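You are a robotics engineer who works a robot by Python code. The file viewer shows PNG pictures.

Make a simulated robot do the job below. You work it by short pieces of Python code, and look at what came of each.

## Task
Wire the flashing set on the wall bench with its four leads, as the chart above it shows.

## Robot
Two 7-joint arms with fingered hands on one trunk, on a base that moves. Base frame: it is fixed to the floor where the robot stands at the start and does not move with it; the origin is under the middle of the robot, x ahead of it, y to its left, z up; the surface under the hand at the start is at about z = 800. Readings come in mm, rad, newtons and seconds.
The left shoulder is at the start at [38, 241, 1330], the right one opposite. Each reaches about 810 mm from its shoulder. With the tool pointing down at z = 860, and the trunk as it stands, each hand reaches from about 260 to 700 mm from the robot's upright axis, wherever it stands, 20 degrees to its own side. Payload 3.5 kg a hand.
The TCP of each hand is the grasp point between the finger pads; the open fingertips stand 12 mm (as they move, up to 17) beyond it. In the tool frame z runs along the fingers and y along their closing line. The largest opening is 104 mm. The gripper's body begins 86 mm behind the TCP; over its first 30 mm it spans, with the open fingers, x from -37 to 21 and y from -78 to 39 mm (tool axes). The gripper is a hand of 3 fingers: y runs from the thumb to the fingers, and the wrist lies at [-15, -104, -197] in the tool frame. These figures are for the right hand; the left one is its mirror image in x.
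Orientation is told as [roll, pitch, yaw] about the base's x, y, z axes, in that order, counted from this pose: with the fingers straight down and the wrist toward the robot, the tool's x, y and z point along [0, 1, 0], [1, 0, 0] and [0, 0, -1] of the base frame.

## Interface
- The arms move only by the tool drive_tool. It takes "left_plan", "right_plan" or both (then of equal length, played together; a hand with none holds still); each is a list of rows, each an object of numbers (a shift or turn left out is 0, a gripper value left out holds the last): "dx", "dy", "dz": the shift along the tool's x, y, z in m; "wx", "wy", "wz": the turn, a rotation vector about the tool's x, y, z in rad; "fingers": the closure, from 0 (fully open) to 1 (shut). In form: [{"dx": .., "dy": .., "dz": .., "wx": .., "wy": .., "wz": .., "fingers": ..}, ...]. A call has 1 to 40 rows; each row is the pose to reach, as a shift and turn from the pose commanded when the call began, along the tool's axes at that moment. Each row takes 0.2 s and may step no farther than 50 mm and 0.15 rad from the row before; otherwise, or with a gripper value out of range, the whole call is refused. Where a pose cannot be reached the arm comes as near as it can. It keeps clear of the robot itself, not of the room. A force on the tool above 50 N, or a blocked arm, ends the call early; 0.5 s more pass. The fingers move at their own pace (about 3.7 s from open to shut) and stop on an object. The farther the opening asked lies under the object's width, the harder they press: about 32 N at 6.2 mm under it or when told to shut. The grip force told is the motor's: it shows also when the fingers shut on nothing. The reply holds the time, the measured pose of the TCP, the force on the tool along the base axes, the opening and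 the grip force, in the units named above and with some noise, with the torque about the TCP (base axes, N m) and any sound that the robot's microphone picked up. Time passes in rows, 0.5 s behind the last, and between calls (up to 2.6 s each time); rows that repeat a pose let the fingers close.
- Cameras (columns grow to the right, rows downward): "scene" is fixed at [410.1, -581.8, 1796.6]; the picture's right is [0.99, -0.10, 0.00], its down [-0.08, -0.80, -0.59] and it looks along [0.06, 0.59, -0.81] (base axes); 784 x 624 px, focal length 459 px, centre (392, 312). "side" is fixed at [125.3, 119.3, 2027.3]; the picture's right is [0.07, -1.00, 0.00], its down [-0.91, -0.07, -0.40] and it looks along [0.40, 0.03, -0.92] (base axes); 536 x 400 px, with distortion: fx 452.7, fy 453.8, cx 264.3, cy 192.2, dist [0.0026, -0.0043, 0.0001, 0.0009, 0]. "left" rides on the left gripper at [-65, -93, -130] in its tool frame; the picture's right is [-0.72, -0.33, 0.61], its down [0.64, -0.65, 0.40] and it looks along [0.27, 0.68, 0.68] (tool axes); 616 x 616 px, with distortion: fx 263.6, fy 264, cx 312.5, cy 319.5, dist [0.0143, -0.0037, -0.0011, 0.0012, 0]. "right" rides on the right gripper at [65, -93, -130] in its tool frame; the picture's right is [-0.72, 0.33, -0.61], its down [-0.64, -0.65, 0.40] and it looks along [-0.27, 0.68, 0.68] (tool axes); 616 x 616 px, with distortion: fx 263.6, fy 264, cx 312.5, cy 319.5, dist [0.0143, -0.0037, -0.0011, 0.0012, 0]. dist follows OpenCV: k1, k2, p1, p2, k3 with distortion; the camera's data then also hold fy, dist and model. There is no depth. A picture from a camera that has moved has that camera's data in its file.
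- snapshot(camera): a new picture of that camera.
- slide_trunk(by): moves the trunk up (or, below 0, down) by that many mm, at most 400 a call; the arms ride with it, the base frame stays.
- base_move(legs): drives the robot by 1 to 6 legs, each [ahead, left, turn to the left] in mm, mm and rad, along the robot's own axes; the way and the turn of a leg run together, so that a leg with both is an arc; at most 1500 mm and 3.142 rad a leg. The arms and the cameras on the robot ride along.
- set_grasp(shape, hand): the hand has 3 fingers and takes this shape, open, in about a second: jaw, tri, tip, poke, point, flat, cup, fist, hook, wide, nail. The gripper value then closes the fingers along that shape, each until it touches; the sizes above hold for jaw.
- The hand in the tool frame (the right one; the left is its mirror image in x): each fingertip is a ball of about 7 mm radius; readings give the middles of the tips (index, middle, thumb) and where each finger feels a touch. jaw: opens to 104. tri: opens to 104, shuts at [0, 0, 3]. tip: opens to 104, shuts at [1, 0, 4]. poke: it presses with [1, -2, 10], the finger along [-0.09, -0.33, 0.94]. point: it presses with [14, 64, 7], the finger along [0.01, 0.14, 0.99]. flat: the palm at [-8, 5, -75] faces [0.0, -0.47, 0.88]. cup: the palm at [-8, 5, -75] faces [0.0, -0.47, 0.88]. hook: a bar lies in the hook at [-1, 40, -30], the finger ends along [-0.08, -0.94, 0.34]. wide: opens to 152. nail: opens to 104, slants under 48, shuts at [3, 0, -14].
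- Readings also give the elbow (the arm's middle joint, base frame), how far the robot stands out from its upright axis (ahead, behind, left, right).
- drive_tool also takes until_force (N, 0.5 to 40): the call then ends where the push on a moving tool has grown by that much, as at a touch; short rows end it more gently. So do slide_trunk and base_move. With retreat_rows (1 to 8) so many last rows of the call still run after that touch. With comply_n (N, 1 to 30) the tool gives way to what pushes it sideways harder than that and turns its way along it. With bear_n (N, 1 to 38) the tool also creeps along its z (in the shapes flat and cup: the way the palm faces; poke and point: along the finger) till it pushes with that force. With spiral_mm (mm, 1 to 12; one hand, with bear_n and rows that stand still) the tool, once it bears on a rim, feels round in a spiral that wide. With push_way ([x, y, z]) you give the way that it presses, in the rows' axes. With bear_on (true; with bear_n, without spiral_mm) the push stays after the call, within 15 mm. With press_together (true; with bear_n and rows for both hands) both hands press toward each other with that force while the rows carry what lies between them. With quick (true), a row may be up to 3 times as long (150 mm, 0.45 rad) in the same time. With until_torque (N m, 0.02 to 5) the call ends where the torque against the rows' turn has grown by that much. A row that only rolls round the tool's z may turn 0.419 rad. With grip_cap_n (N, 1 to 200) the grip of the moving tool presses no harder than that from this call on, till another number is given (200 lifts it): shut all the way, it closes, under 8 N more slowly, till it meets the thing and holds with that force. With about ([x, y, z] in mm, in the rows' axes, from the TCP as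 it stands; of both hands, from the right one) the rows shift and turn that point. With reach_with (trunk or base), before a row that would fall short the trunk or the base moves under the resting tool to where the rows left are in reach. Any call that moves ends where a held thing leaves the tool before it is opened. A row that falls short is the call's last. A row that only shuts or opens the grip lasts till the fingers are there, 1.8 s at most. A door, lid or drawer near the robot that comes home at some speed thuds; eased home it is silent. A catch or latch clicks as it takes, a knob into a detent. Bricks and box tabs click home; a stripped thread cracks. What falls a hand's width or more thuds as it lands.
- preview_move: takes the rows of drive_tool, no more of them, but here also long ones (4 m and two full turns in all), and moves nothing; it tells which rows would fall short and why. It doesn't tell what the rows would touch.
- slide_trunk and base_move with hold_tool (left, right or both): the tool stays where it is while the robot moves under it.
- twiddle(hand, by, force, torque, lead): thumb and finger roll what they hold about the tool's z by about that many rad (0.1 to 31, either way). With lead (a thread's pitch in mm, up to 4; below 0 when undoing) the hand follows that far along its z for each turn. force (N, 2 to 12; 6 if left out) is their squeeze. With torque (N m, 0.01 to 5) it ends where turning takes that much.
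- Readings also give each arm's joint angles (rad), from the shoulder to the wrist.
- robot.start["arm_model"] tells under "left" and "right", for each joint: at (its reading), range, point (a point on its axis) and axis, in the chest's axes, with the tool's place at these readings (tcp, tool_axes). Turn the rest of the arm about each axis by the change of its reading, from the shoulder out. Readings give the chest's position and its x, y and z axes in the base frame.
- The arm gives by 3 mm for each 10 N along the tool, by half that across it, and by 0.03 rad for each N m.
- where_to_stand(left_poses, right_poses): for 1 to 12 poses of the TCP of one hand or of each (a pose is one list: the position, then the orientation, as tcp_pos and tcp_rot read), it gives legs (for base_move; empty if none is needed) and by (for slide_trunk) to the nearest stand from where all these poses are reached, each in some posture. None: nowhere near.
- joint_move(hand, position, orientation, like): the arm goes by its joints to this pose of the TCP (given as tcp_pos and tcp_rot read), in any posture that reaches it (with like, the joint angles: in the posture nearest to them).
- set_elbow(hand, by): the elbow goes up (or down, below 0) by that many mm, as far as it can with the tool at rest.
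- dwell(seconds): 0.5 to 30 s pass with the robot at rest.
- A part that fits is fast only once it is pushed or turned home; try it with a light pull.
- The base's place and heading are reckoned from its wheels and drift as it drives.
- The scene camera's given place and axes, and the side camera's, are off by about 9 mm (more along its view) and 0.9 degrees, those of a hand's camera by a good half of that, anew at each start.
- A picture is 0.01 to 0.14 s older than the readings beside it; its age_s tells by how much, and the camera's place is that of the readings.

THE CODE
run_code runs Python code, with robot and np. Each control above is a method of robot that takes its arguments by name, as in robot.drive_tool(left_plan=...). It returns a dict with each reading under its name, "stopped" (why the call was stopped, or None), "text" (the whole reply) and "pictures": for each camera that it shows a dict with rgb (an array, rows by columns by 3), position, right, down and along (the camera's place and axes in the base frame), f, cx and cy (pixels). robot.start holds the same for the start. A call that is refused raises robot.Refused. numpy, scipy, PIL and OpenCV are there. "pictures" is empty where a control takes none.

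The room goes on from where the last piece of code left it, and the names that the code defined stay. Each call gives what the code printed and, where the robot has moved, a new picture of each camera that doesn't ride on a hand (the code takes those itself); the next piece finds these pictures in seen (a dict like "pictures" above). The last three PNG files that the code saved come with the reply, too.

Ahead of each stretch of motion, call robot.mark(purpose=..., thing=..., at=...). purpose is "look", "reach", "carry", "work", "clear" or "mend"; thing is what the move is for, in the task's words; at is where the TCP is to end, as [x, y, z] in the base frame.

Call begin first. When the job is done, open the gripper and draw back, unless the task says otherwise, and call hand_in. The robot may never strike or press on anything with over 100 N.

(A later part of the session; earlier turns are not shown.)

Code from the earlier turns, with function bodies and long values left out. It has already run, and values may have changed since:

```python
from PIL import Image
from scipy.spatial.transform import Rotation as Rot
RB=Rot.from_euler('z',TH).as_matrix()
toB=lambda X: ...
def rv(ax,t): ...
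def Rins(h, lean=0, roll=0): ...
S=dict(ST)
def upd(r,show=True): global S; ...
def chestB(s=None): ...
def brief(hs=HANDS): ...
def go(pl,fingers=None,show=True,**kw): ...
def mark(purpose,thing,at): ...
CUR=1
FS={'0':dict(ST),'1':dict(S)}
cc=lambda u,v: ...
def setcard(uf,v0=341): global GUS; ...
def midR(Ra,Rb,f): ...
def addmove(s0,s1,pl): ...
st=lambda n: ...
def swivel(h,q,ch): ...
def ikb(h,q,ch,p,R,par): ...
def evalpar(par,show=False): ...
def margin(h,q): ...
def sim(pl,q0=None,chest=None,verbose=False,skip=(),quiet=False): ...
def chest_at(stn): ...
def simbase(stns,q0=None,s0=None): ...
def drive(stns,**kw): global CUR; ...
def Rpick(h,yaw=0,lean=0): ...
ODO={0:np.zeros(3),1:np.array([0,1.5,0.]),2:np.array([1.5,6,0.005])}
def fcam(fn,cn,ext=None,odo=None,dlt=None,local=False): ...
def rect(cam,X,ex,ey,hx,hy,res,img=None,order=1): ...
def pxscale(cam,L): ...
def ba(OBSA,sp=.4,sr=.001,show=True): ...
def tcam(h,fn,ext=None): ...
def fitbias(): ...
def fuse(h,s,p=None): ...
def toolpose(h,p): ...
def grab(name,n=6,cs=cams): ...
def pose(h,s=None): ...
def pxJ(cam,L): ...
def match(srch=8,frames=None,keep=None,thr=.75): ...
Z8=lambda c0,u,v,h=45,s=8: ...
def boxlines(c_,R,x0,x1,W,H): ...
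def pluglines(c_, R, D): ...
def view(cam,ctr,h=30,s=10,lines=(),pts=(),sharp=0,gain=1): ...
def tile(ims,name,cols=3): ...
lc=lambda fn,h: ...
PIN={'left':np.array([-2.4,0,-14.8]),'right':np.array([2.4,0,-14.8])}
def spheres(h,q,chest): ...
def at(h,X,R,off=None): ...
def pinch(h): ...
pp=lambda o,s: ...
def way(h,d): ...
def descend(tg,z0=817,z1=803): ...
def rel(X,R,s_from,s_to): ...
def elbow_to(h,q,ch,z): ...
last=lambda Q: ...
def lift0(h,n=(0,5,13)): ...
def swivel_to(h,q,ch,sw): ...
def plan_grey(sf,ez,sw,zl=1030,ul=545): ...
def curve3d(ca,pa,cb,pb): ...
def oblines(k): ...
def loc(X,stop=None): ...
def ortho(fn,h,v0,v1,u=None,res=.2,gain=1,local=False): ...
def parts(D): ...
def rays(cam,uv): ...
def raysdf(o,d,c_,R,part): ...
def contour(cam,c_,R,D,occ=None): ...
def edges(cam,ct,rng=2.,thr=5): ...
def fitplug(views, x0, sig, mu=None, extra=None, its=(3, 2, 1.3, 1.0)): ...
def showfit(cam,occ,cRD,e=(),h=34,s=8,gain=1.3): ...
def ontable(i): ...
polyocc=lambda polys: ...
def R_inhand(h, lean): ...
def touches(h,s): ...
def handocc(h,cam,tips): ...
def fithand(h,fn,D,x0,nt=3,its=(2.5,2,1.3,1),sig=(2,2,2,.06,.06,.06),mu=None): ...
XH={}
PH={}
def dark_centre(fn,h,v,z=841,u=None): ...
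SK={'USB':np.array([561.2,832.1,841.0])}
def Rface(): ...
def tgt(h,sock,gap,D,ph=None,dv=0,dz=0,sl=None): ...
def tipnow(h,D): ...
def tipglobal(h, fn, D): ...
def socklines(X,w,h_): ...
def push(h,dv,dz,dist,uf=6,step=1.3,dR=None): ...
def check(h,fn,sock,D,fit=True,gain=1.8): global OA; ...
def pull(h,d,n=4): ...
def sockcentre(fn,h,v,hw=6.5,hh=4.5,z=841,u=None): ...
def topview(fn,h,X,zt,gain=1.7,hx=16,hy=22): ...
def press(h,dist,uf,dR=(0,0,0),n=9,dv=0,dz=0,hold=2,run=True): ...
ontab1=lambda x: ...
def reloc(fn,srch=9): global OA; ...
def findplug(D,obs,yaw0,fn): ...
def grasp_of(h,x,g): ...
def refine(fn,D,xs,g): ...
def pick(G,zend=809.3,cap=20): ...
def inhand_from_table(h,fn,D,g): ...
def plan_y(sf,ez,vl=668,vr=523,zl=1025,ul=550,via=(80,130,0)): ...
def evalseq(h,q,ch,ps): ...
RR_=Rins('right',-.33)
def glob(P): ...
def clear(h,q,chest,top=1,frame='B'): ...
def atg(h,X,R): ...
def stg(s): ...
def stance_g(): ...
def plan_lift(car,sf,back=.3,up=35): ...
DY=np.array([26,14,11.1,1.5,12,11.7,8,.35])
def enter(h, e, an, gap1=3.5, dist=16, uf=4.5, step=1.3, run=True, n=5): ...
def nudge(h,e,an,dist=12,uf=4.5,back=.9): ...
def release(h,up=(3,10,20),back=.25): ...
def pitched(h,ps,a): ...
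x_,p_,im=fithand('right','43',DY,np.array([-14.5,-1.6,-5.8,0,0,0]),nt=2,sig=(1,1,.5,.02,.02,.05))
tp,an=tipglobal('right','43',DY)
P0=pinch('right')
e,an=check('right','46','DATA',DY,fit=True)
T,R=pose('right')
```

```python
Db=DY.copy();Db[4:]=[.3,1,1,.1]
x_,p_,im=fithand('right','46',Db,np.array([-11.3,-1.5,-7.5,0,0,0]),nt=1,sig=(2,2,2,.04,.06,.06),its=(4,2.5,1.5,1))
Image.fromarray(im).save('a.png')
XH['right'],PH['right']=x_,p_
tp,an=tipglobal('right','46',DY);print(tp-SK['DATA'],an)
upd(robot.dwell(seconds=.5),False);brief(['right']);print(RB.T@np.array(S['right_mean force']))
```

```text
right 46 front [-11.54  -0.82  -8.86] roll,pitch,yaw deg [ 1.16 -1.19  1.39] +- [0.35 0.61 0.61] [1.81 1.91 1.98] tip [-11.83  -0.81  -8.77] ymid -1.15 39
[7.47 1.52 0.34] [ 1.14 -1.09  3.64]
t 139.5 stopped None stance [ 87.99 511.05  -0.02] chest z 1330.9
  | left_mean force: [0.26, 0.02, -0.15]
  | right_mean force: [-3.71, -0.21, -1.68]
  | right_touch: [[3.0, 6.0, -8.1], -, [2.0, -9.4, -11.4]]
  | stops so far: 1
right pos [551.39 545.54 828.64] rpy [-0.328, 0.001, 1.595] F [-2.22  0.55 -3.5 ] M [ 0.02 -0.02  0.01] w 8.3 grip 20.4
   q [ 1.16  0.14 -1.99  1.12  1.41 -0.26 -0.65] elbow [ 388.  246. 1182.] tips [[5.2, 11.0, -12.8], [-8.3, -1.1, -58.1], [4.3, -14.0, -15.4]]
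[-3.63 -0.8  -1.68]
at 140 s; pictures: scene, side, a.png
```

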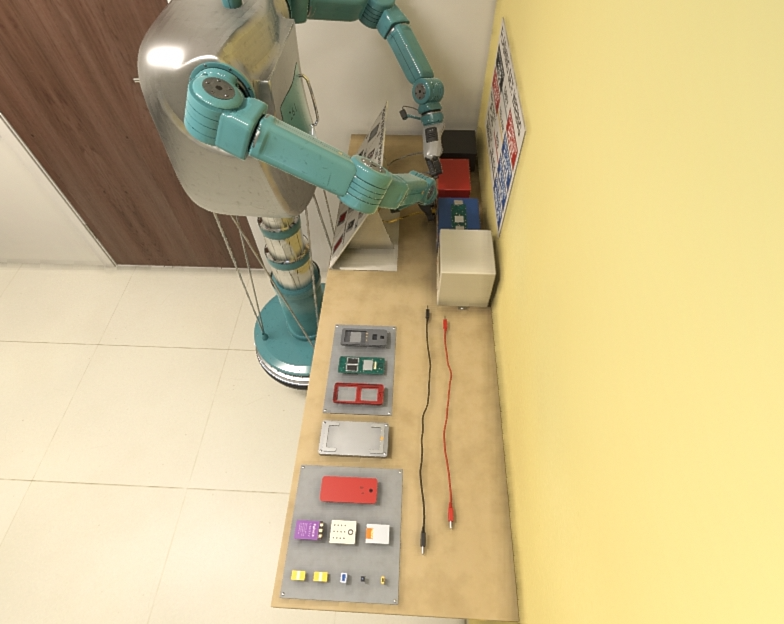

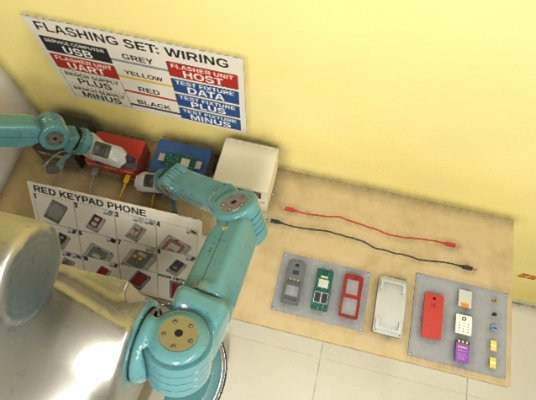

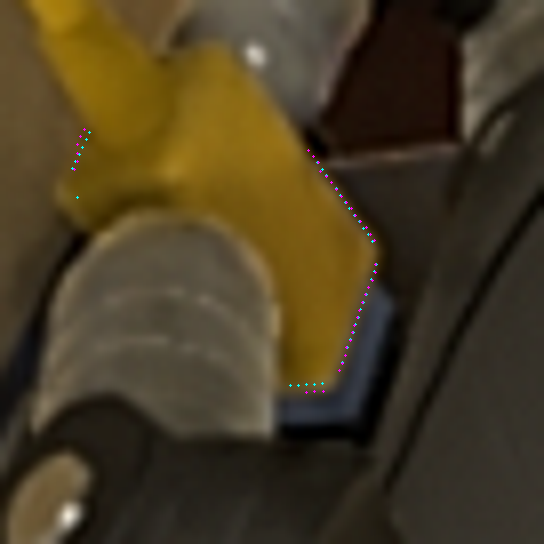

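```python
T,R=pose('right');P0=pinch('right');print(Rot.from_matrix(rv([0,0,1],ODO[CUR][2])@R@RR_.T).as_rotvec())
R2=rv([0,0,1],-ODO[CUR][2]+.005)@Rins('right',-.35)
new=at('right',P0+[-6.4,.9,1.2],R2)
pl={'right':[(T+[-1,0,0],R)]*3+[((T+new[0])/2,midR(R,R2,.5)),new,new]};sim(pl)
mark('mend','yellow lead plug in fixture DATA',new[0])
go(pl,.81)
F=grab('47',10);reloc('47',3)
tile([view(fcam('47','right'),(322,370),34,8,socklines(SK['DATA'],14,11)+boxlines(np.array([557.2,544.4,840.4]),np.eye(3),-26,0,14,11),pts=[glob(pinch('right'))],sharp=1,gain=2),view(fcam('47','right'),(322,370),136,2,gain=1.5)],'a.png')
print(glob(pinch('right')))
```

```text
[-0.    0.    0.04]
right 6 rows, unreached 0 margin (0.54, 2, 0) dq 0.17 end q [ 1.13  0.17 -1.95  1.2   1.06 -0.28 -0.33] elbow [ 383.  238. 1179.] [(5.7, 'blue', 'mid', 0), (6.9, 'card', 'fore', 4), (9.3, 'gus', 'cam', 4), (29.6, 'red', 'fing', 0)]
arm-arm 37
t 141.8 stopped None stance [ 87.99 511.05  -0.02] chest z 1330.9
  | right joints allow a turn about the tool's z of: [1.222, 0.0]
  | stops so far: 1
right pos [547.43 547.03 832.01] rpy [-0.358, -0.001, 1.559] F [-0.71 -0.01  0.5 ] M [ 0.04 -0.04  0.  ] w 20.6 grip 0.0
   q [ 1.12  0.17 -1.92  1.19  1.04 -0.29 -0.35] elbow [ 383.  236. 1176.] tips [[2.9, 18.3, -13.8], [-9.2, -4.0, -48.3], [2.9, -18.6, -14.5]]
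odo [ 2.95 -1.49 15.38] {'left': 6, 'right': 2}
view origin 288 336
view origin 186 234
[537.6  546.18 845.03]
at 142 s; pictures: scene, side, a.png
```

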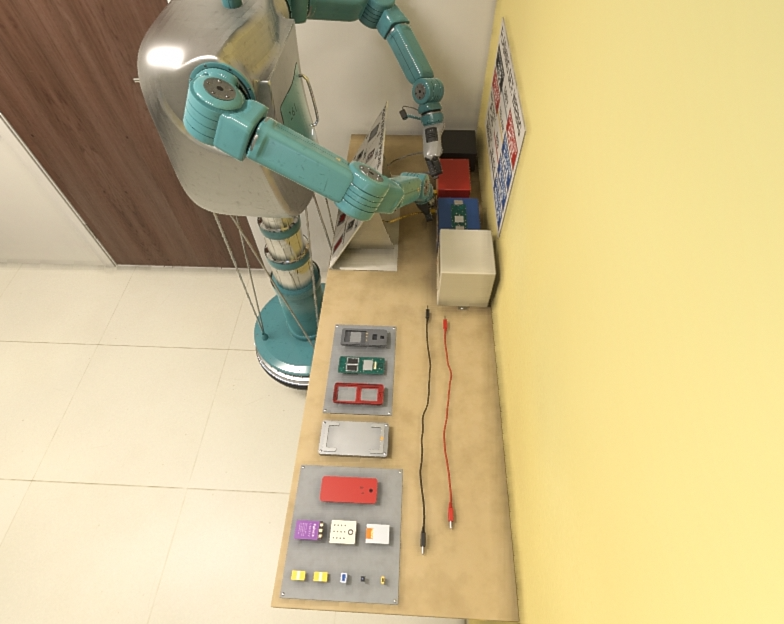

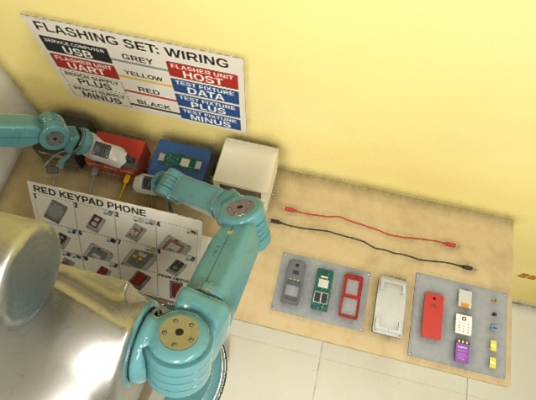

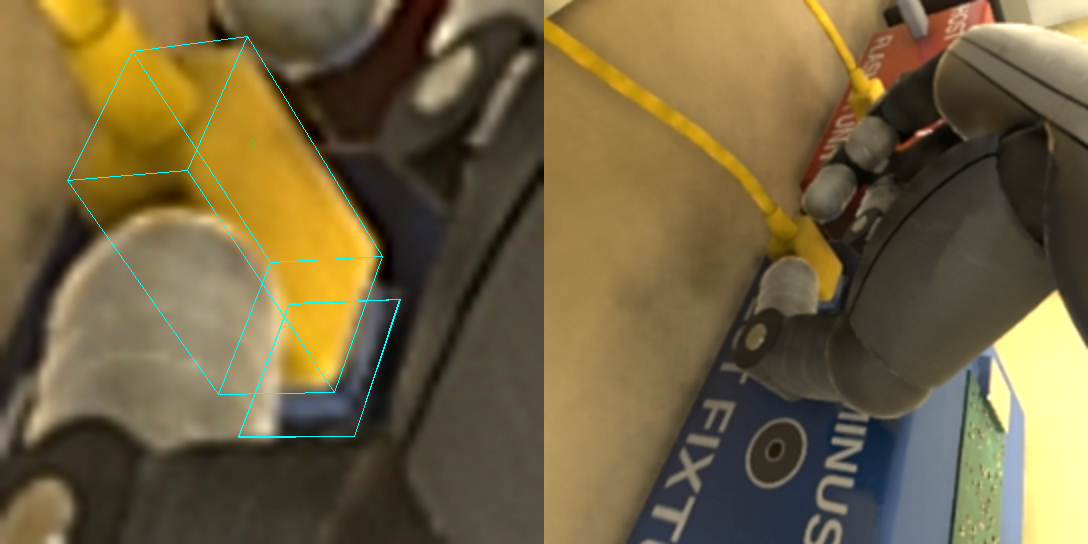

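```python
T,R=pose('right');new=(T+[-1.7,-1.0,-2.0],R)
go({'right':[new]*4},[.81,1,1,1],grip_cap_n=25)
print(glob(pinch('right')))
F=grab('48',10)
x_,p_,im=fithand('right','48',Db,np.array([-16.3,-1.3,-5.5,0,0,0]),nt=1,sig=(2,2,2,.04,.06,.06),its=(4,2.5,1.5,1));XH['right'],PH['right']=x_,p_
tp,an=tipglobal('right','48',DY);print(tp-SK['DATA'],an);Image.fromarray(im).save('a.png');print(RB.T@np.array(S['right_mean force']))
```

```text
t 143.6 stopped None stance [ 87.99 511.05  -0.02] chest z 1330.9
  | left_mean force: [0.27, 0.08, -0.05]
  | right_mean force: [0.89, -0.53, 1.36]
  | right_touch: [[1.2, 6.9, -7.4], -, [1.0, -7.7, -11.1]]
  | right joints allow a turn about the tool's z of: [1.222, 0.0]
  | stops so far: 1
right pos [545.79 546.04 830.35] rpy [-0.36, -0.002, 1.559] F [2.19 0.25 1.7 ] M [ 0.06 -0.   -0.01] w 8.7 grip 24.6
   q [ 1.11  0.18 -1.92  1.2   1.03 -0.29 -0.34] elbow [ 377.  235. 1176.] tips [[4.0, 10.7, -13.4], [-8.3, -4.2, -56.5], [3.3, -14.4, -14.8]]
[535.94 545.15 843.35]
right 48 front [-18.64  -1.13  -5.02] roll,pitch,yaw deg [-1.13 -1.15  0.09] +- [0.51 0.82 0.88] [1.95 1.94 2.01] tip [-18.93  -1.13  -4.93] ymid -1.1 31
[9.37 0.59 1.93] [-1.01 -2.9   0.3 ]
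[ 0.96 -0.38  1.36]
at 144 s; pictures: scene, side, a.png
```

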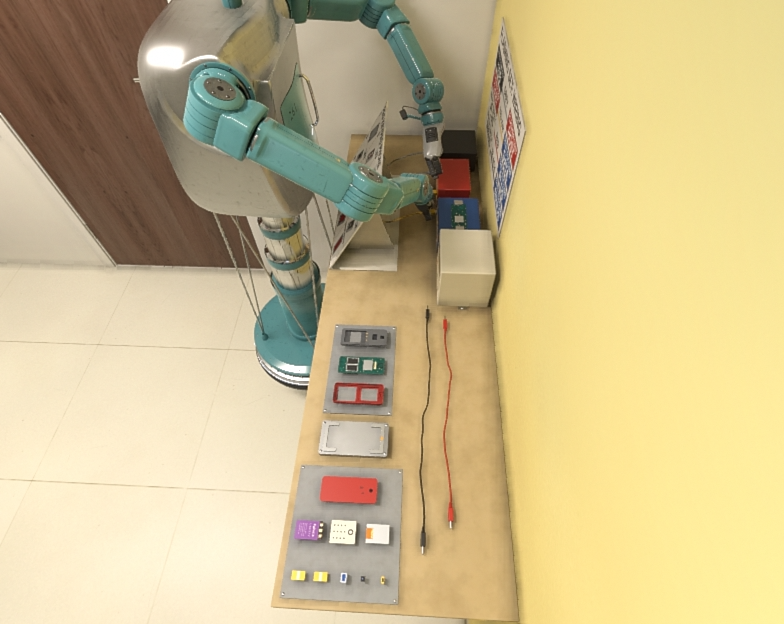

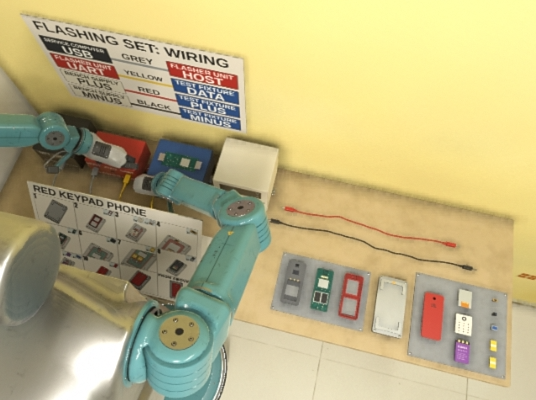

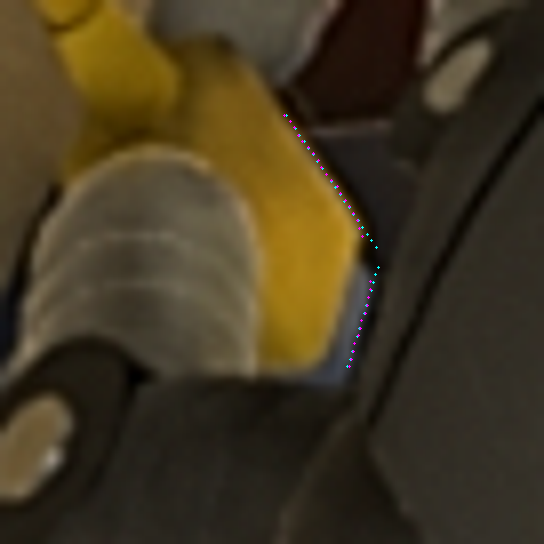

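```python
def press(h,dist,uf,dR=(0,0,0),n=9,dv=0,dz=0,hold=2,run=True):
    T,R=pose(h);off=PIN[h]+[0,0,4];X=T+R@off;Rf=Rface();ps=[]
    for i in range(1,n+1):
        f=i/n;g=min(1,f/.8);R2=Rot.from_rotvec(np.radians(dR)*g).as_matrix()@R;ps.append(at(h,X+Rf@[dist*f,dv*g,dz*g],R2,off))
    ps+=[ps[-1]]*hold;sim({h:ps})
    if run:
        P0=pinch(h);go({h:ps},until_force=uf);print('SNAP' if 'snap' in S['text'] else 'no snap',pinch(h)-P0,'F',RB.T@np.array(S[h+'_contact_force']))
mark('work','yellow lead plug into fixture DATA',pose('right')[0]+[7,0,0])
press('right',14,20,dR=(0,.8,-2.5),dv=2.2,dz=.5,n=11)
F=grab('49',8);reloc('49',3);tile([view(fcam('49','right'),(322,370),34,8,socklines(SK['DATA']+[0,.7,0],14,11),sharp=1,gain=2),view(fcam('49','right'),(322,370),136,2,gain=1.5)],'a.png')
```

```text
right 13 rows, unreached 0 margin (0.54, 2, 10) dq 0.02 end q [ 1.12  0.14 -1.92  1.13  1.1  -0.29 -0.36] elbow [ 383.  246. 1177.] [(-3.6, 'blue', 'mid2', 10), (4.3, 'card', 'fore', 0), (9.3, 'gus', 'cam', 0), (18.8, 'red', 'fing', 10)]
arm-arm 31
t 146.4 stopped None stance [ 87.89 511.04  -0.02] chest z 1331.3
  | left_mean force: [-0.32, -0.6, 0.18]
  | right_mean force: [-17.4, -1.41, 4.46]
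  | right_touch: [[3.0, 5.7, -8.5], -, [3.1, -8.8, -9.2]]
  | right joints allow a turn about the tool's z of: [0.0, 0.0]
  | stops so far: 1
right pos [549.73 549.43 828.82] rpy [-0.342, -0.002, 1.519] F [-16.47  -3.37   4.5 ] M [-0.01 -0.11 -0.04] w 9.2 grip 25.3
   q [ 1.11  0.15 -1.91  1.15  1.06 -0.3  -0.33] elbow [ 378.  244. 1175.] tips [[4.0, 10.7, -13.4], [-8.2, -3.4, -57.8], [6.2, -14.0, -14.9]]
no snap [ 4.2   3.68 -1.38] F [-16.47  -3.37   4.5 ]
odo [ 2.93 -1.54 15.3 ] {'left': 6, 'right': 2}
view origin 288 336
view origin 186 234
at 146 s; pictures: scene, side, a.png
```

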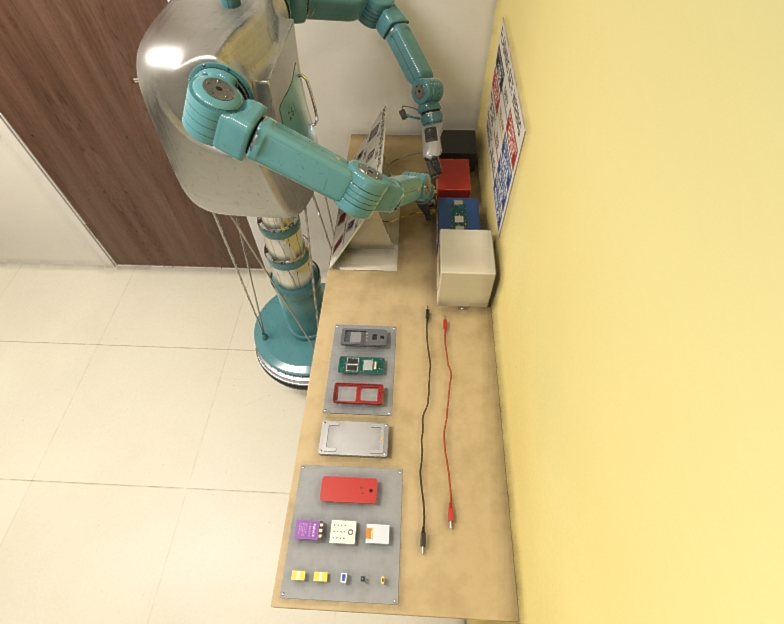

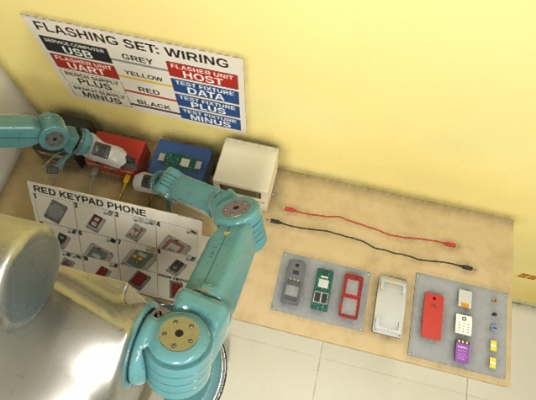

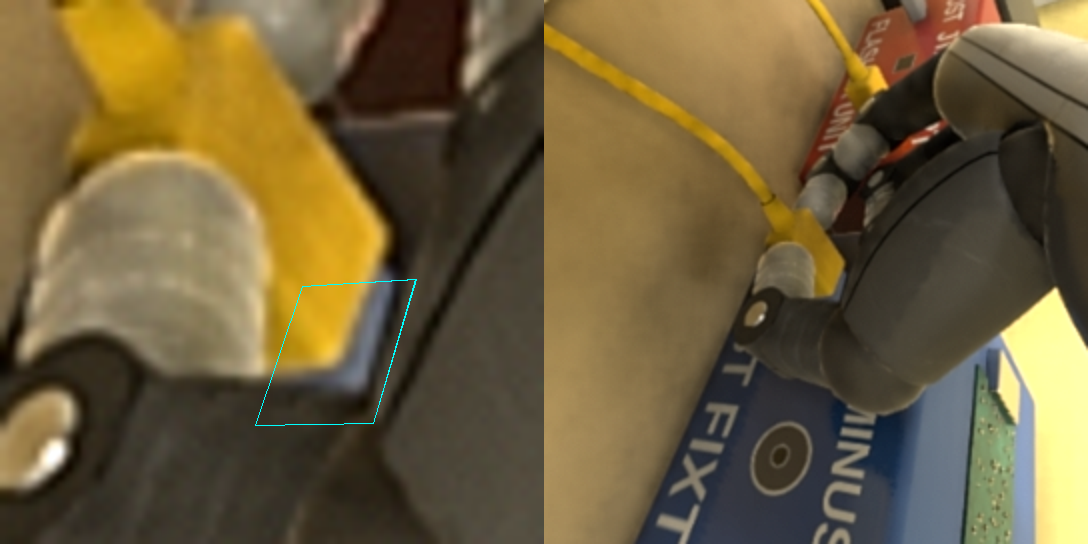

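```python
def yellowness(cam):
    q=dict(cam);im=cam['rgb'].astype(float);y_=np.clip((im[...,0]+im[...,1])/2-im[...,2],0,255);q['rgb']=np.repeat(y_[...,None],3,2).astype(np.uint8);return q
def fitbody(h,fn,D,X0,its=(4,2.5,1.5,1),ch=yellowness,sig=(3,.5,.5,.03,.07,.07)):
    cam=fcam(fn,h);tc=tcam(h,fn);tips=FS[fn][h+'_fingertips'];th=np.array(tips[2])
    def oc(p,d):
        d=rays(tc,p);res=np.zeros(len(p),bool)
        for c_,r_ in [(th+[0,0,.5],9.5),(th+[0,-7,-2],9.5),(th+[0,-14,-5],9.5)]: res|=np.linalg.norm(np.cross(d,c_-tc['position']),axis=1)<r_
        return res|(p[:,1]>(381 if h=='right' else 386))
    Db_=np.array(D,float);Db_[4:]=[.3,1,1,.1];fun=lambda x:(x[:3],Rot.from_rotvec(x[3:]).as_matrix(),Db_)
    x,sd_,E=fitplug([(ch(cam),oc,fun)],np.r_[X0,0,0,0],sig,its=its);print(fn,x[:3],np.degrees(x[3:]),'+-',sd_[:3],np.degrees(sd_[3:]))
    return x,showfit(cam,oc,fun(x),E[0][3])
ims=[]
for fn,u in (('44',555.7),('46',557),('47',557),('48',557),('49',557)):
    sc_=sockcentre(fn,'right',492,5,5,u=561.7);print(sc_)
    ims.append(fitbody('right',fn,DY,np.array([u,sc_[1]+52.5,sc_[2]-.3]))[1])
tile(ims,'a.png')
```

```text
[561.7  491.7  840.4    0.87]
44 [555.2  544.27 840.13] [ 1.22 -1.36  0.13] +- [0.47 0.4  0.32] [1.39 1.23 1.44]
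[561.7  491.75 841.25   0.86]
46 [556.82 543.95 840.64] [ 1.09 -1.08  4.8 ] +- [0.46 0.39 0.32] [1.32 1.06 1.3 ]
[561.7  492.3  841.15   0.91]
47 [556.72 544.89 840.93] [-0.13 -0.55  2.  ] +- [0.51 0.4  0.32] [1.39 1.19 1.48]
[561.7  492.2  840.9    0.92]
48 [556.48 544.8  840.67] [ 0.22 -0.63  3.06] +- [0.52 0.4  0.33] [1.43 1.52 1.81]
[561.7  492.4  840.5    0.93]
49 [556.33 545.2  840.5 ] [ 1.62 -1.03 -1.36] +- [0.52 0.39 0.33] [1.37 1.17 1.38]
at 146 s; pictures: a.png
```

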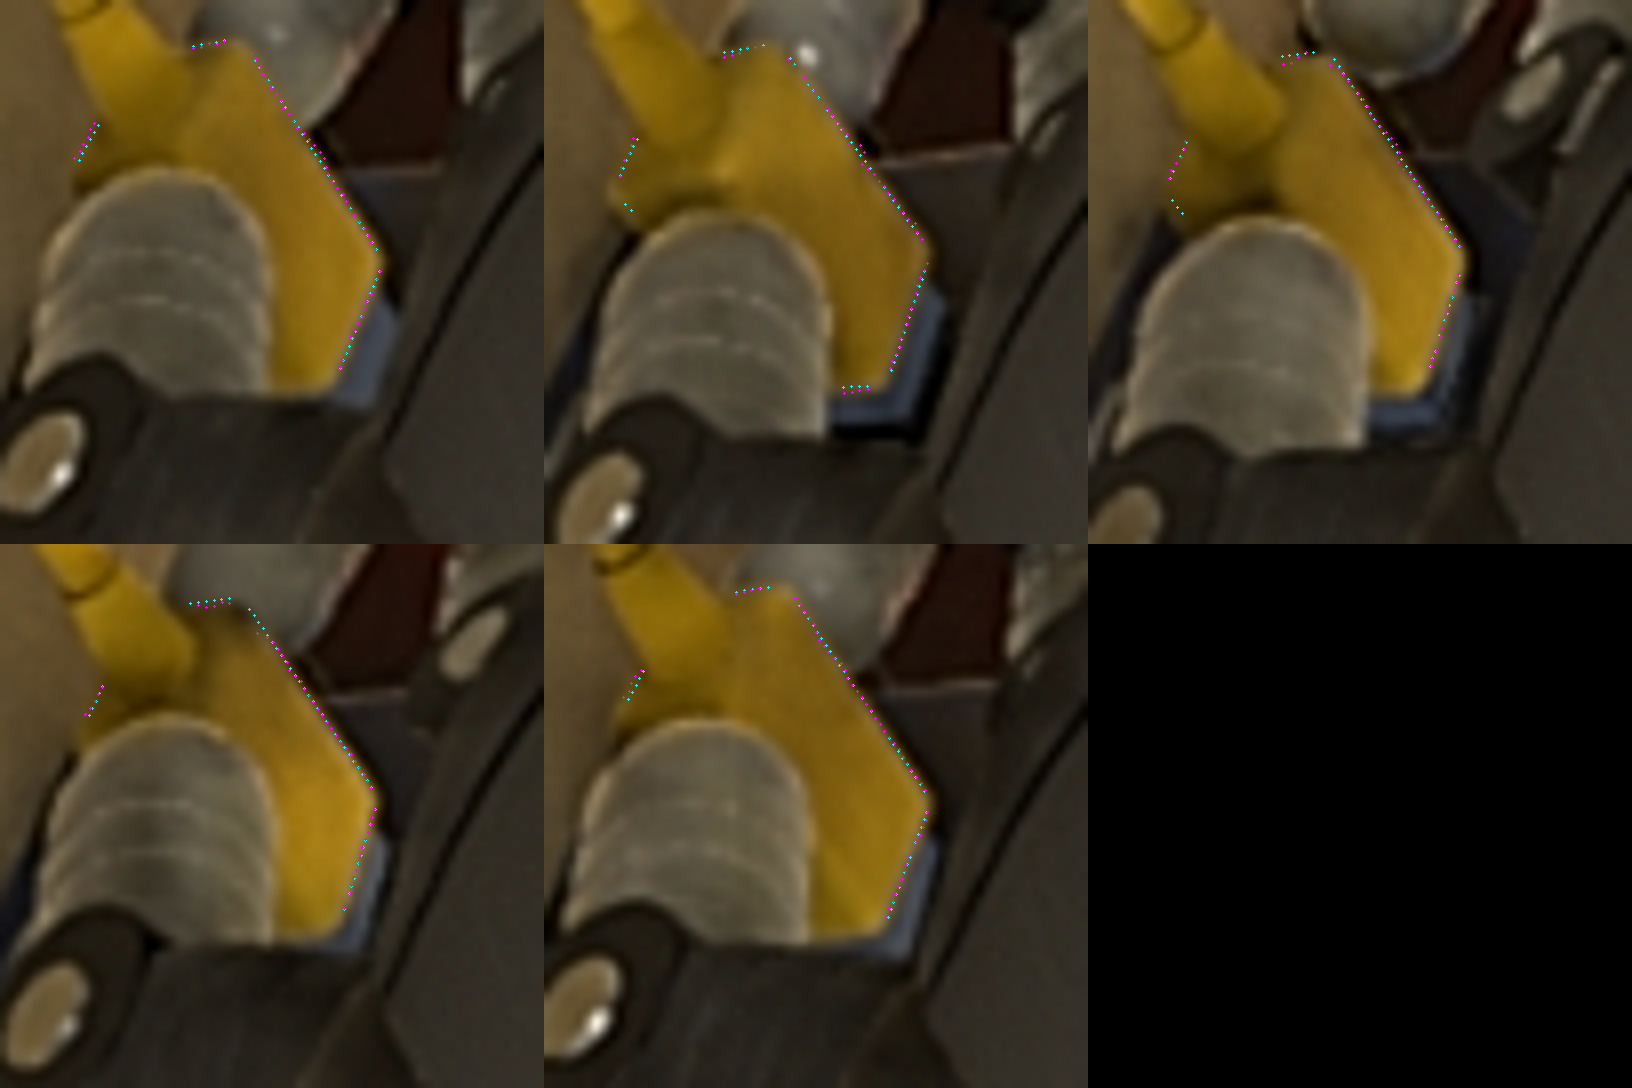

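```python
press('right',1.0,6,dv=-2.7,dz=2.2,n=5,hold=3)
print(RB.T@np.array(S['right_mean force']))
F=grab('50',8);reloc('50',3)
sc_=sockcentre('50','right',492,5,5,u=561.7);x,im=fitbody('right','50',DY,np.array([561 if 'snap' in S['text'] else 557.5,sc_[1]+52.5,sc_[2]-.3]))
tile([im,view(fcam('50','right'),(322,370),34,8,socklines(SK['DATA']+[0,.7,0],14,11),sharp=1,gain=2),view(fcam('50','right'),(322,370),136,2,gain=1.5)],'a.png')
```

```text
right 8 rows, unreached 0 margin (0.55, 2, 0) dq 0.01 end q [ 1.11  0.16 -1.91  1.16  1.06 -0.3  -0.33] elbow [ 379.  241. 1176.] [(4.4, 'card', 'fore', 0), (5.3, 'blue', 'mid2', 4), (13.4, 'gus', 'cam', 1), (25.3, 'red', 'fing', 0)]
arm-arm 34
t 148.2 stopped None stance [ 87.99 511.05  -0.02] chest z 1330.7
  | left_mean force: [-0.05, -0.42, -0.04]
  | right_mean force: [-8.4, 4.11, -0.36]
  | right_touch: [[0.1, 6.4, -9.4], -, [3.1, -8.3, -10.1]]
  | right joints allow a turn about the tool's z of: [0.0, 0.0]
  | stops so far: 1
right pos [552.99 548.3  830.2 ] rpy [-0.34, -0.003, 1.521] F [-9.1   2.38 -1.  ] M [-0.02 -0.07  0.03] w 8.9 grip 24.9
   q [ 1.12  0.15 -1.92  1.15  1.09 -0.29 -0.35] elbow [ 381.  243. 1178.] tips [[4.0, 10.7, -13.4], [-8.2, -3.4, -57.8], [5.0, -14.3, -14.7]]
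no snap [ 3.27 -1.16  1.39] F [-9.1   2.38 -1.  ]
[-8.95  2.72 -0.36]
odo [ 2.95 -1.54 15.28] {'left': 6, 'right': 0}
50 [558.54 545.6  840.89] [ 1.38  0.96 -1.32] +- [0.5  0.36 0.33] [1.24 0.94 1.27]
view origin 288 336
view origin 186 234
at 148 s; pictures: scene, side, a.png
```

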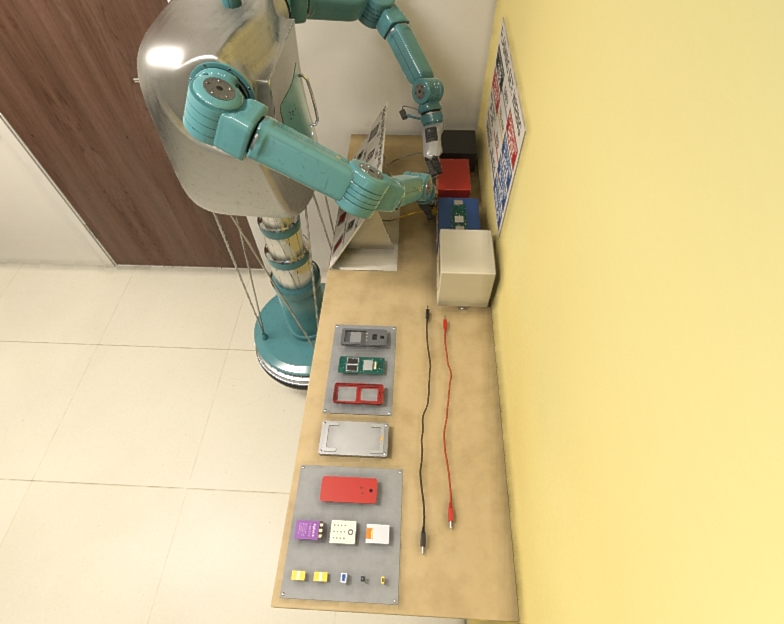

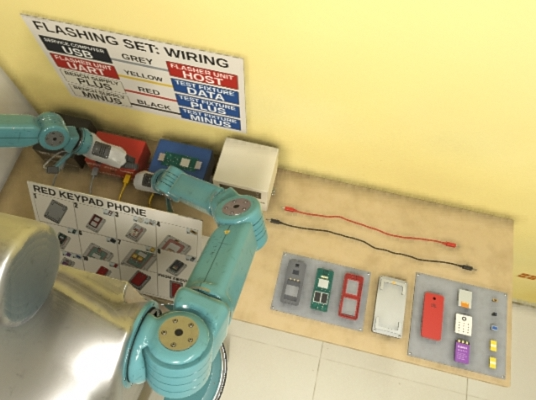

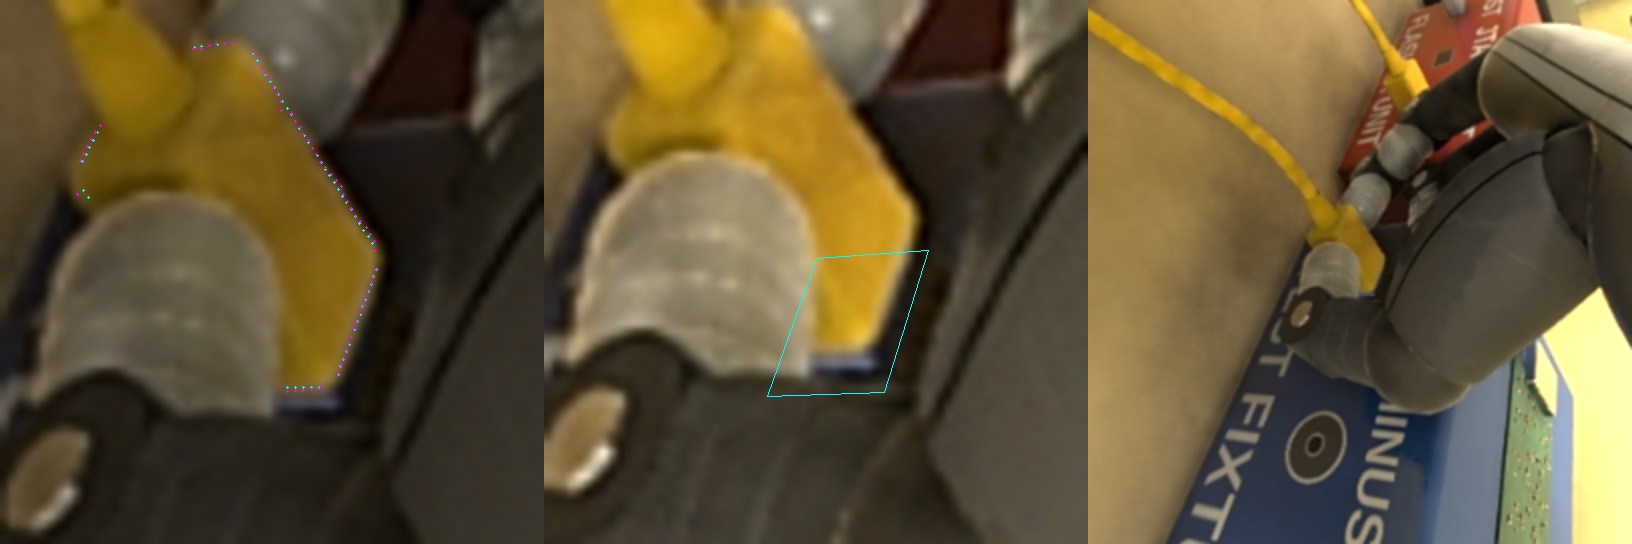

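```python
press('right',5.5,11,dv=.5,dz=.4,n=6,hold=3)
print(RB.T@np.array(S['right_mean force']),clear('right',S['right_joint angles'],chestB(),3))
F=grab('51',8);reloc('51',3)
sc_=sockcentre('51','right',492,5,5,u=561.7);x,im=fitbody('right','51',DY,np.array([561 if 'snap' in S['text'] else 559.5,sc_[1]+52.5,sc_[2]-.3]))
tile([im,view(fcam('51','right'),(322,370),34,8,socklines(SK['DATA']+[0,.7,0],14,11),sharp=1,gain=2),view(fcam('51','right'),(322,370),136,2,gain=1.5)],'a.png')
```

```text
right 9 rows, unreached 0 margin (0.53, 2, 5) dq 0.02 end q [ 1.14  0.13 -1.95  1.12  1.17 -0.28 -0.4 ] elbow [ 383.  249. 1180.] [(-2.5, 'blue', 'mid2', 5), (8.6, 'card', 'fore', 0), (17.0, 'gus', 'cam', 0), (19.0, 'red', 'fing', 5)]
arm-arm 31
t 150.5 stopped stopped in row 9 (right hand): the force on the tool changed by as much as was asked; the commanded pose now lies on the row's line, as far along as the tool got stance [ 88.2  510.98  -0.02] chest z 1330.7
  | left_mean force: [-0.11, -0.05, 0.11]
  | right_mean force: [-19.11, 3.01, 0.83]
  | right_touch: [[0.6, 5.7, -8.3], [-19.2, 24.1, -27.5], [3.1, -8.4, -10.3]]
  | right joints allow a turn about the tool's z of: [0.0, 0.0]
  | heard: snap
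  | stops so far: 1
  | stopped in row 9 (right hand): the force on the tool changed by as much as was asked; the commanded pose now lies on the row's line, as far along as the tool got
right pos [555.55 547.77 829.42] rpy [-0.343, -0.002, 1.527] F [-2.11 -1.96  3.1 ] M [ 0.01 -0.06  0.  ] w 8.9 grip 25.0
   q [ 1.13  0.14 -1.94  1.13  1.13 -0.28 -0.38] elbow [ 383.  248. 1177.] tips [[4.0, 10.7, -13.4], [-8.7, -3.1, -58.2], [5.0, -14.3, -14.7]]
SNAP [ 2.52 -0.56 -0.8 ] F [-2.11 -1.96  3.1 ]
[-19.35  -0.07   0.83] [(1.2, 'blue', 'mid2'), (9.2, 'card', 'fore'), (17.3, 'gus', 'cam')]
odo [ 2.98 -1.55 15.25] {'left': 6, 'right': 3}
51 [561.54 544.82 840.52] [ 1.01 -2.01 -2.57] +- [0.5  0.36 0.32] [1.32 1.07 1.3 ]
view origin 288 336
view origin 186 234
at 151 s; pictures: scene, side, a.png
```

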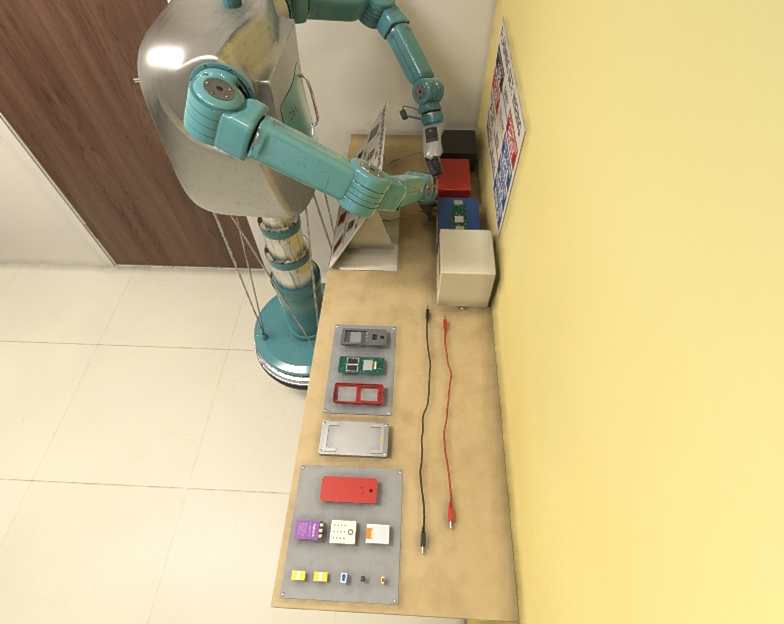

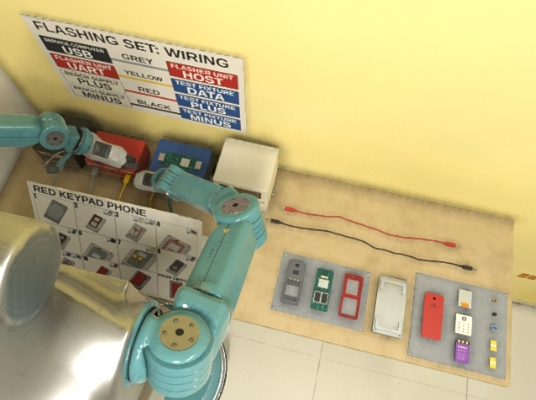

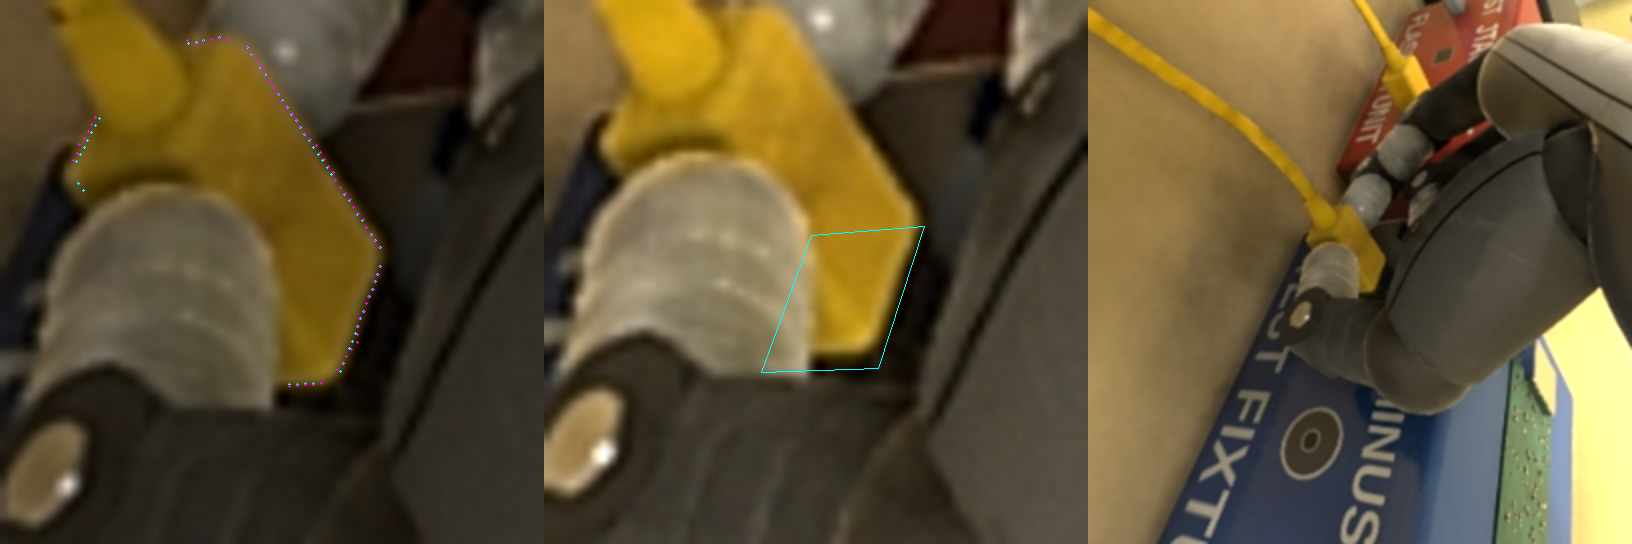

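```python
T,R=pose('right');Rf=Rface();ps=[(T+Rf@[-x_,-.1*x_,.25*x_],R) for x_ in (1.2,2.4,3.4,4.2,4.2,4.2)]
go({'right':ps});print('moved',pose('right')[0]-T,RB.T@np.array(S['right_mean force']))
F=grab('52',8);reloc('52',3)
sc_=sockcentre('52','right',492,5,5,u=561.7);x,im=fitbody('right','52',DY,np.array([561,sc_[1]+52.5,sc_[2]-.3]))
tile([im,view(fcam('52','right'),(322,370),136,2,gain=1.5)],'a.png')
```

```text
t 151.8 stopped None stance [ 87.99 511.05  -0.02] chest z 1330.5
  | left_mean force: [0.03, 0.16, 0.13]
  | right_mean force: [2.43, -1.53, 0.49]
  | right_touch: [[0.9, 5.2, -9.6], -, [2.0, -8.8, -9.9]]
  | right joints allow a turn about the tool's z of: [0.0, 0.0]
  | stops so far: 1
right pos [554.44 547.74 829.63] rpy [-0.342, -0.002, 1.524] F [ 2.22 -0.55  0.5 ] M [-0.    0.03 -0.02] w 8.2 grip 24.5
   q [ 1.12  0.15 -1.92  1.15  1.1  -0.29 -0.36] elbow [ 383.  243. 1175.] tips [[4.0, 10.7, -13.4], [-8.5, -2.9, -58.4], [4.1, -13.9, -13.8]]
moved [-1.11 -0.04  0.21] [ 2.64 -1.12  0.49]
odo [ 3.   -1.58 15.24] {'left': 6, 'right': 3}
52 [561.62 544.9  840.55] [ 1.15 -1.6  -2.9 ] +- [0.51 0.37 0.32] [1.29 1.05 1.38]
view origin 186 234
at 152 s; pictures: scene, side, a.png
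```

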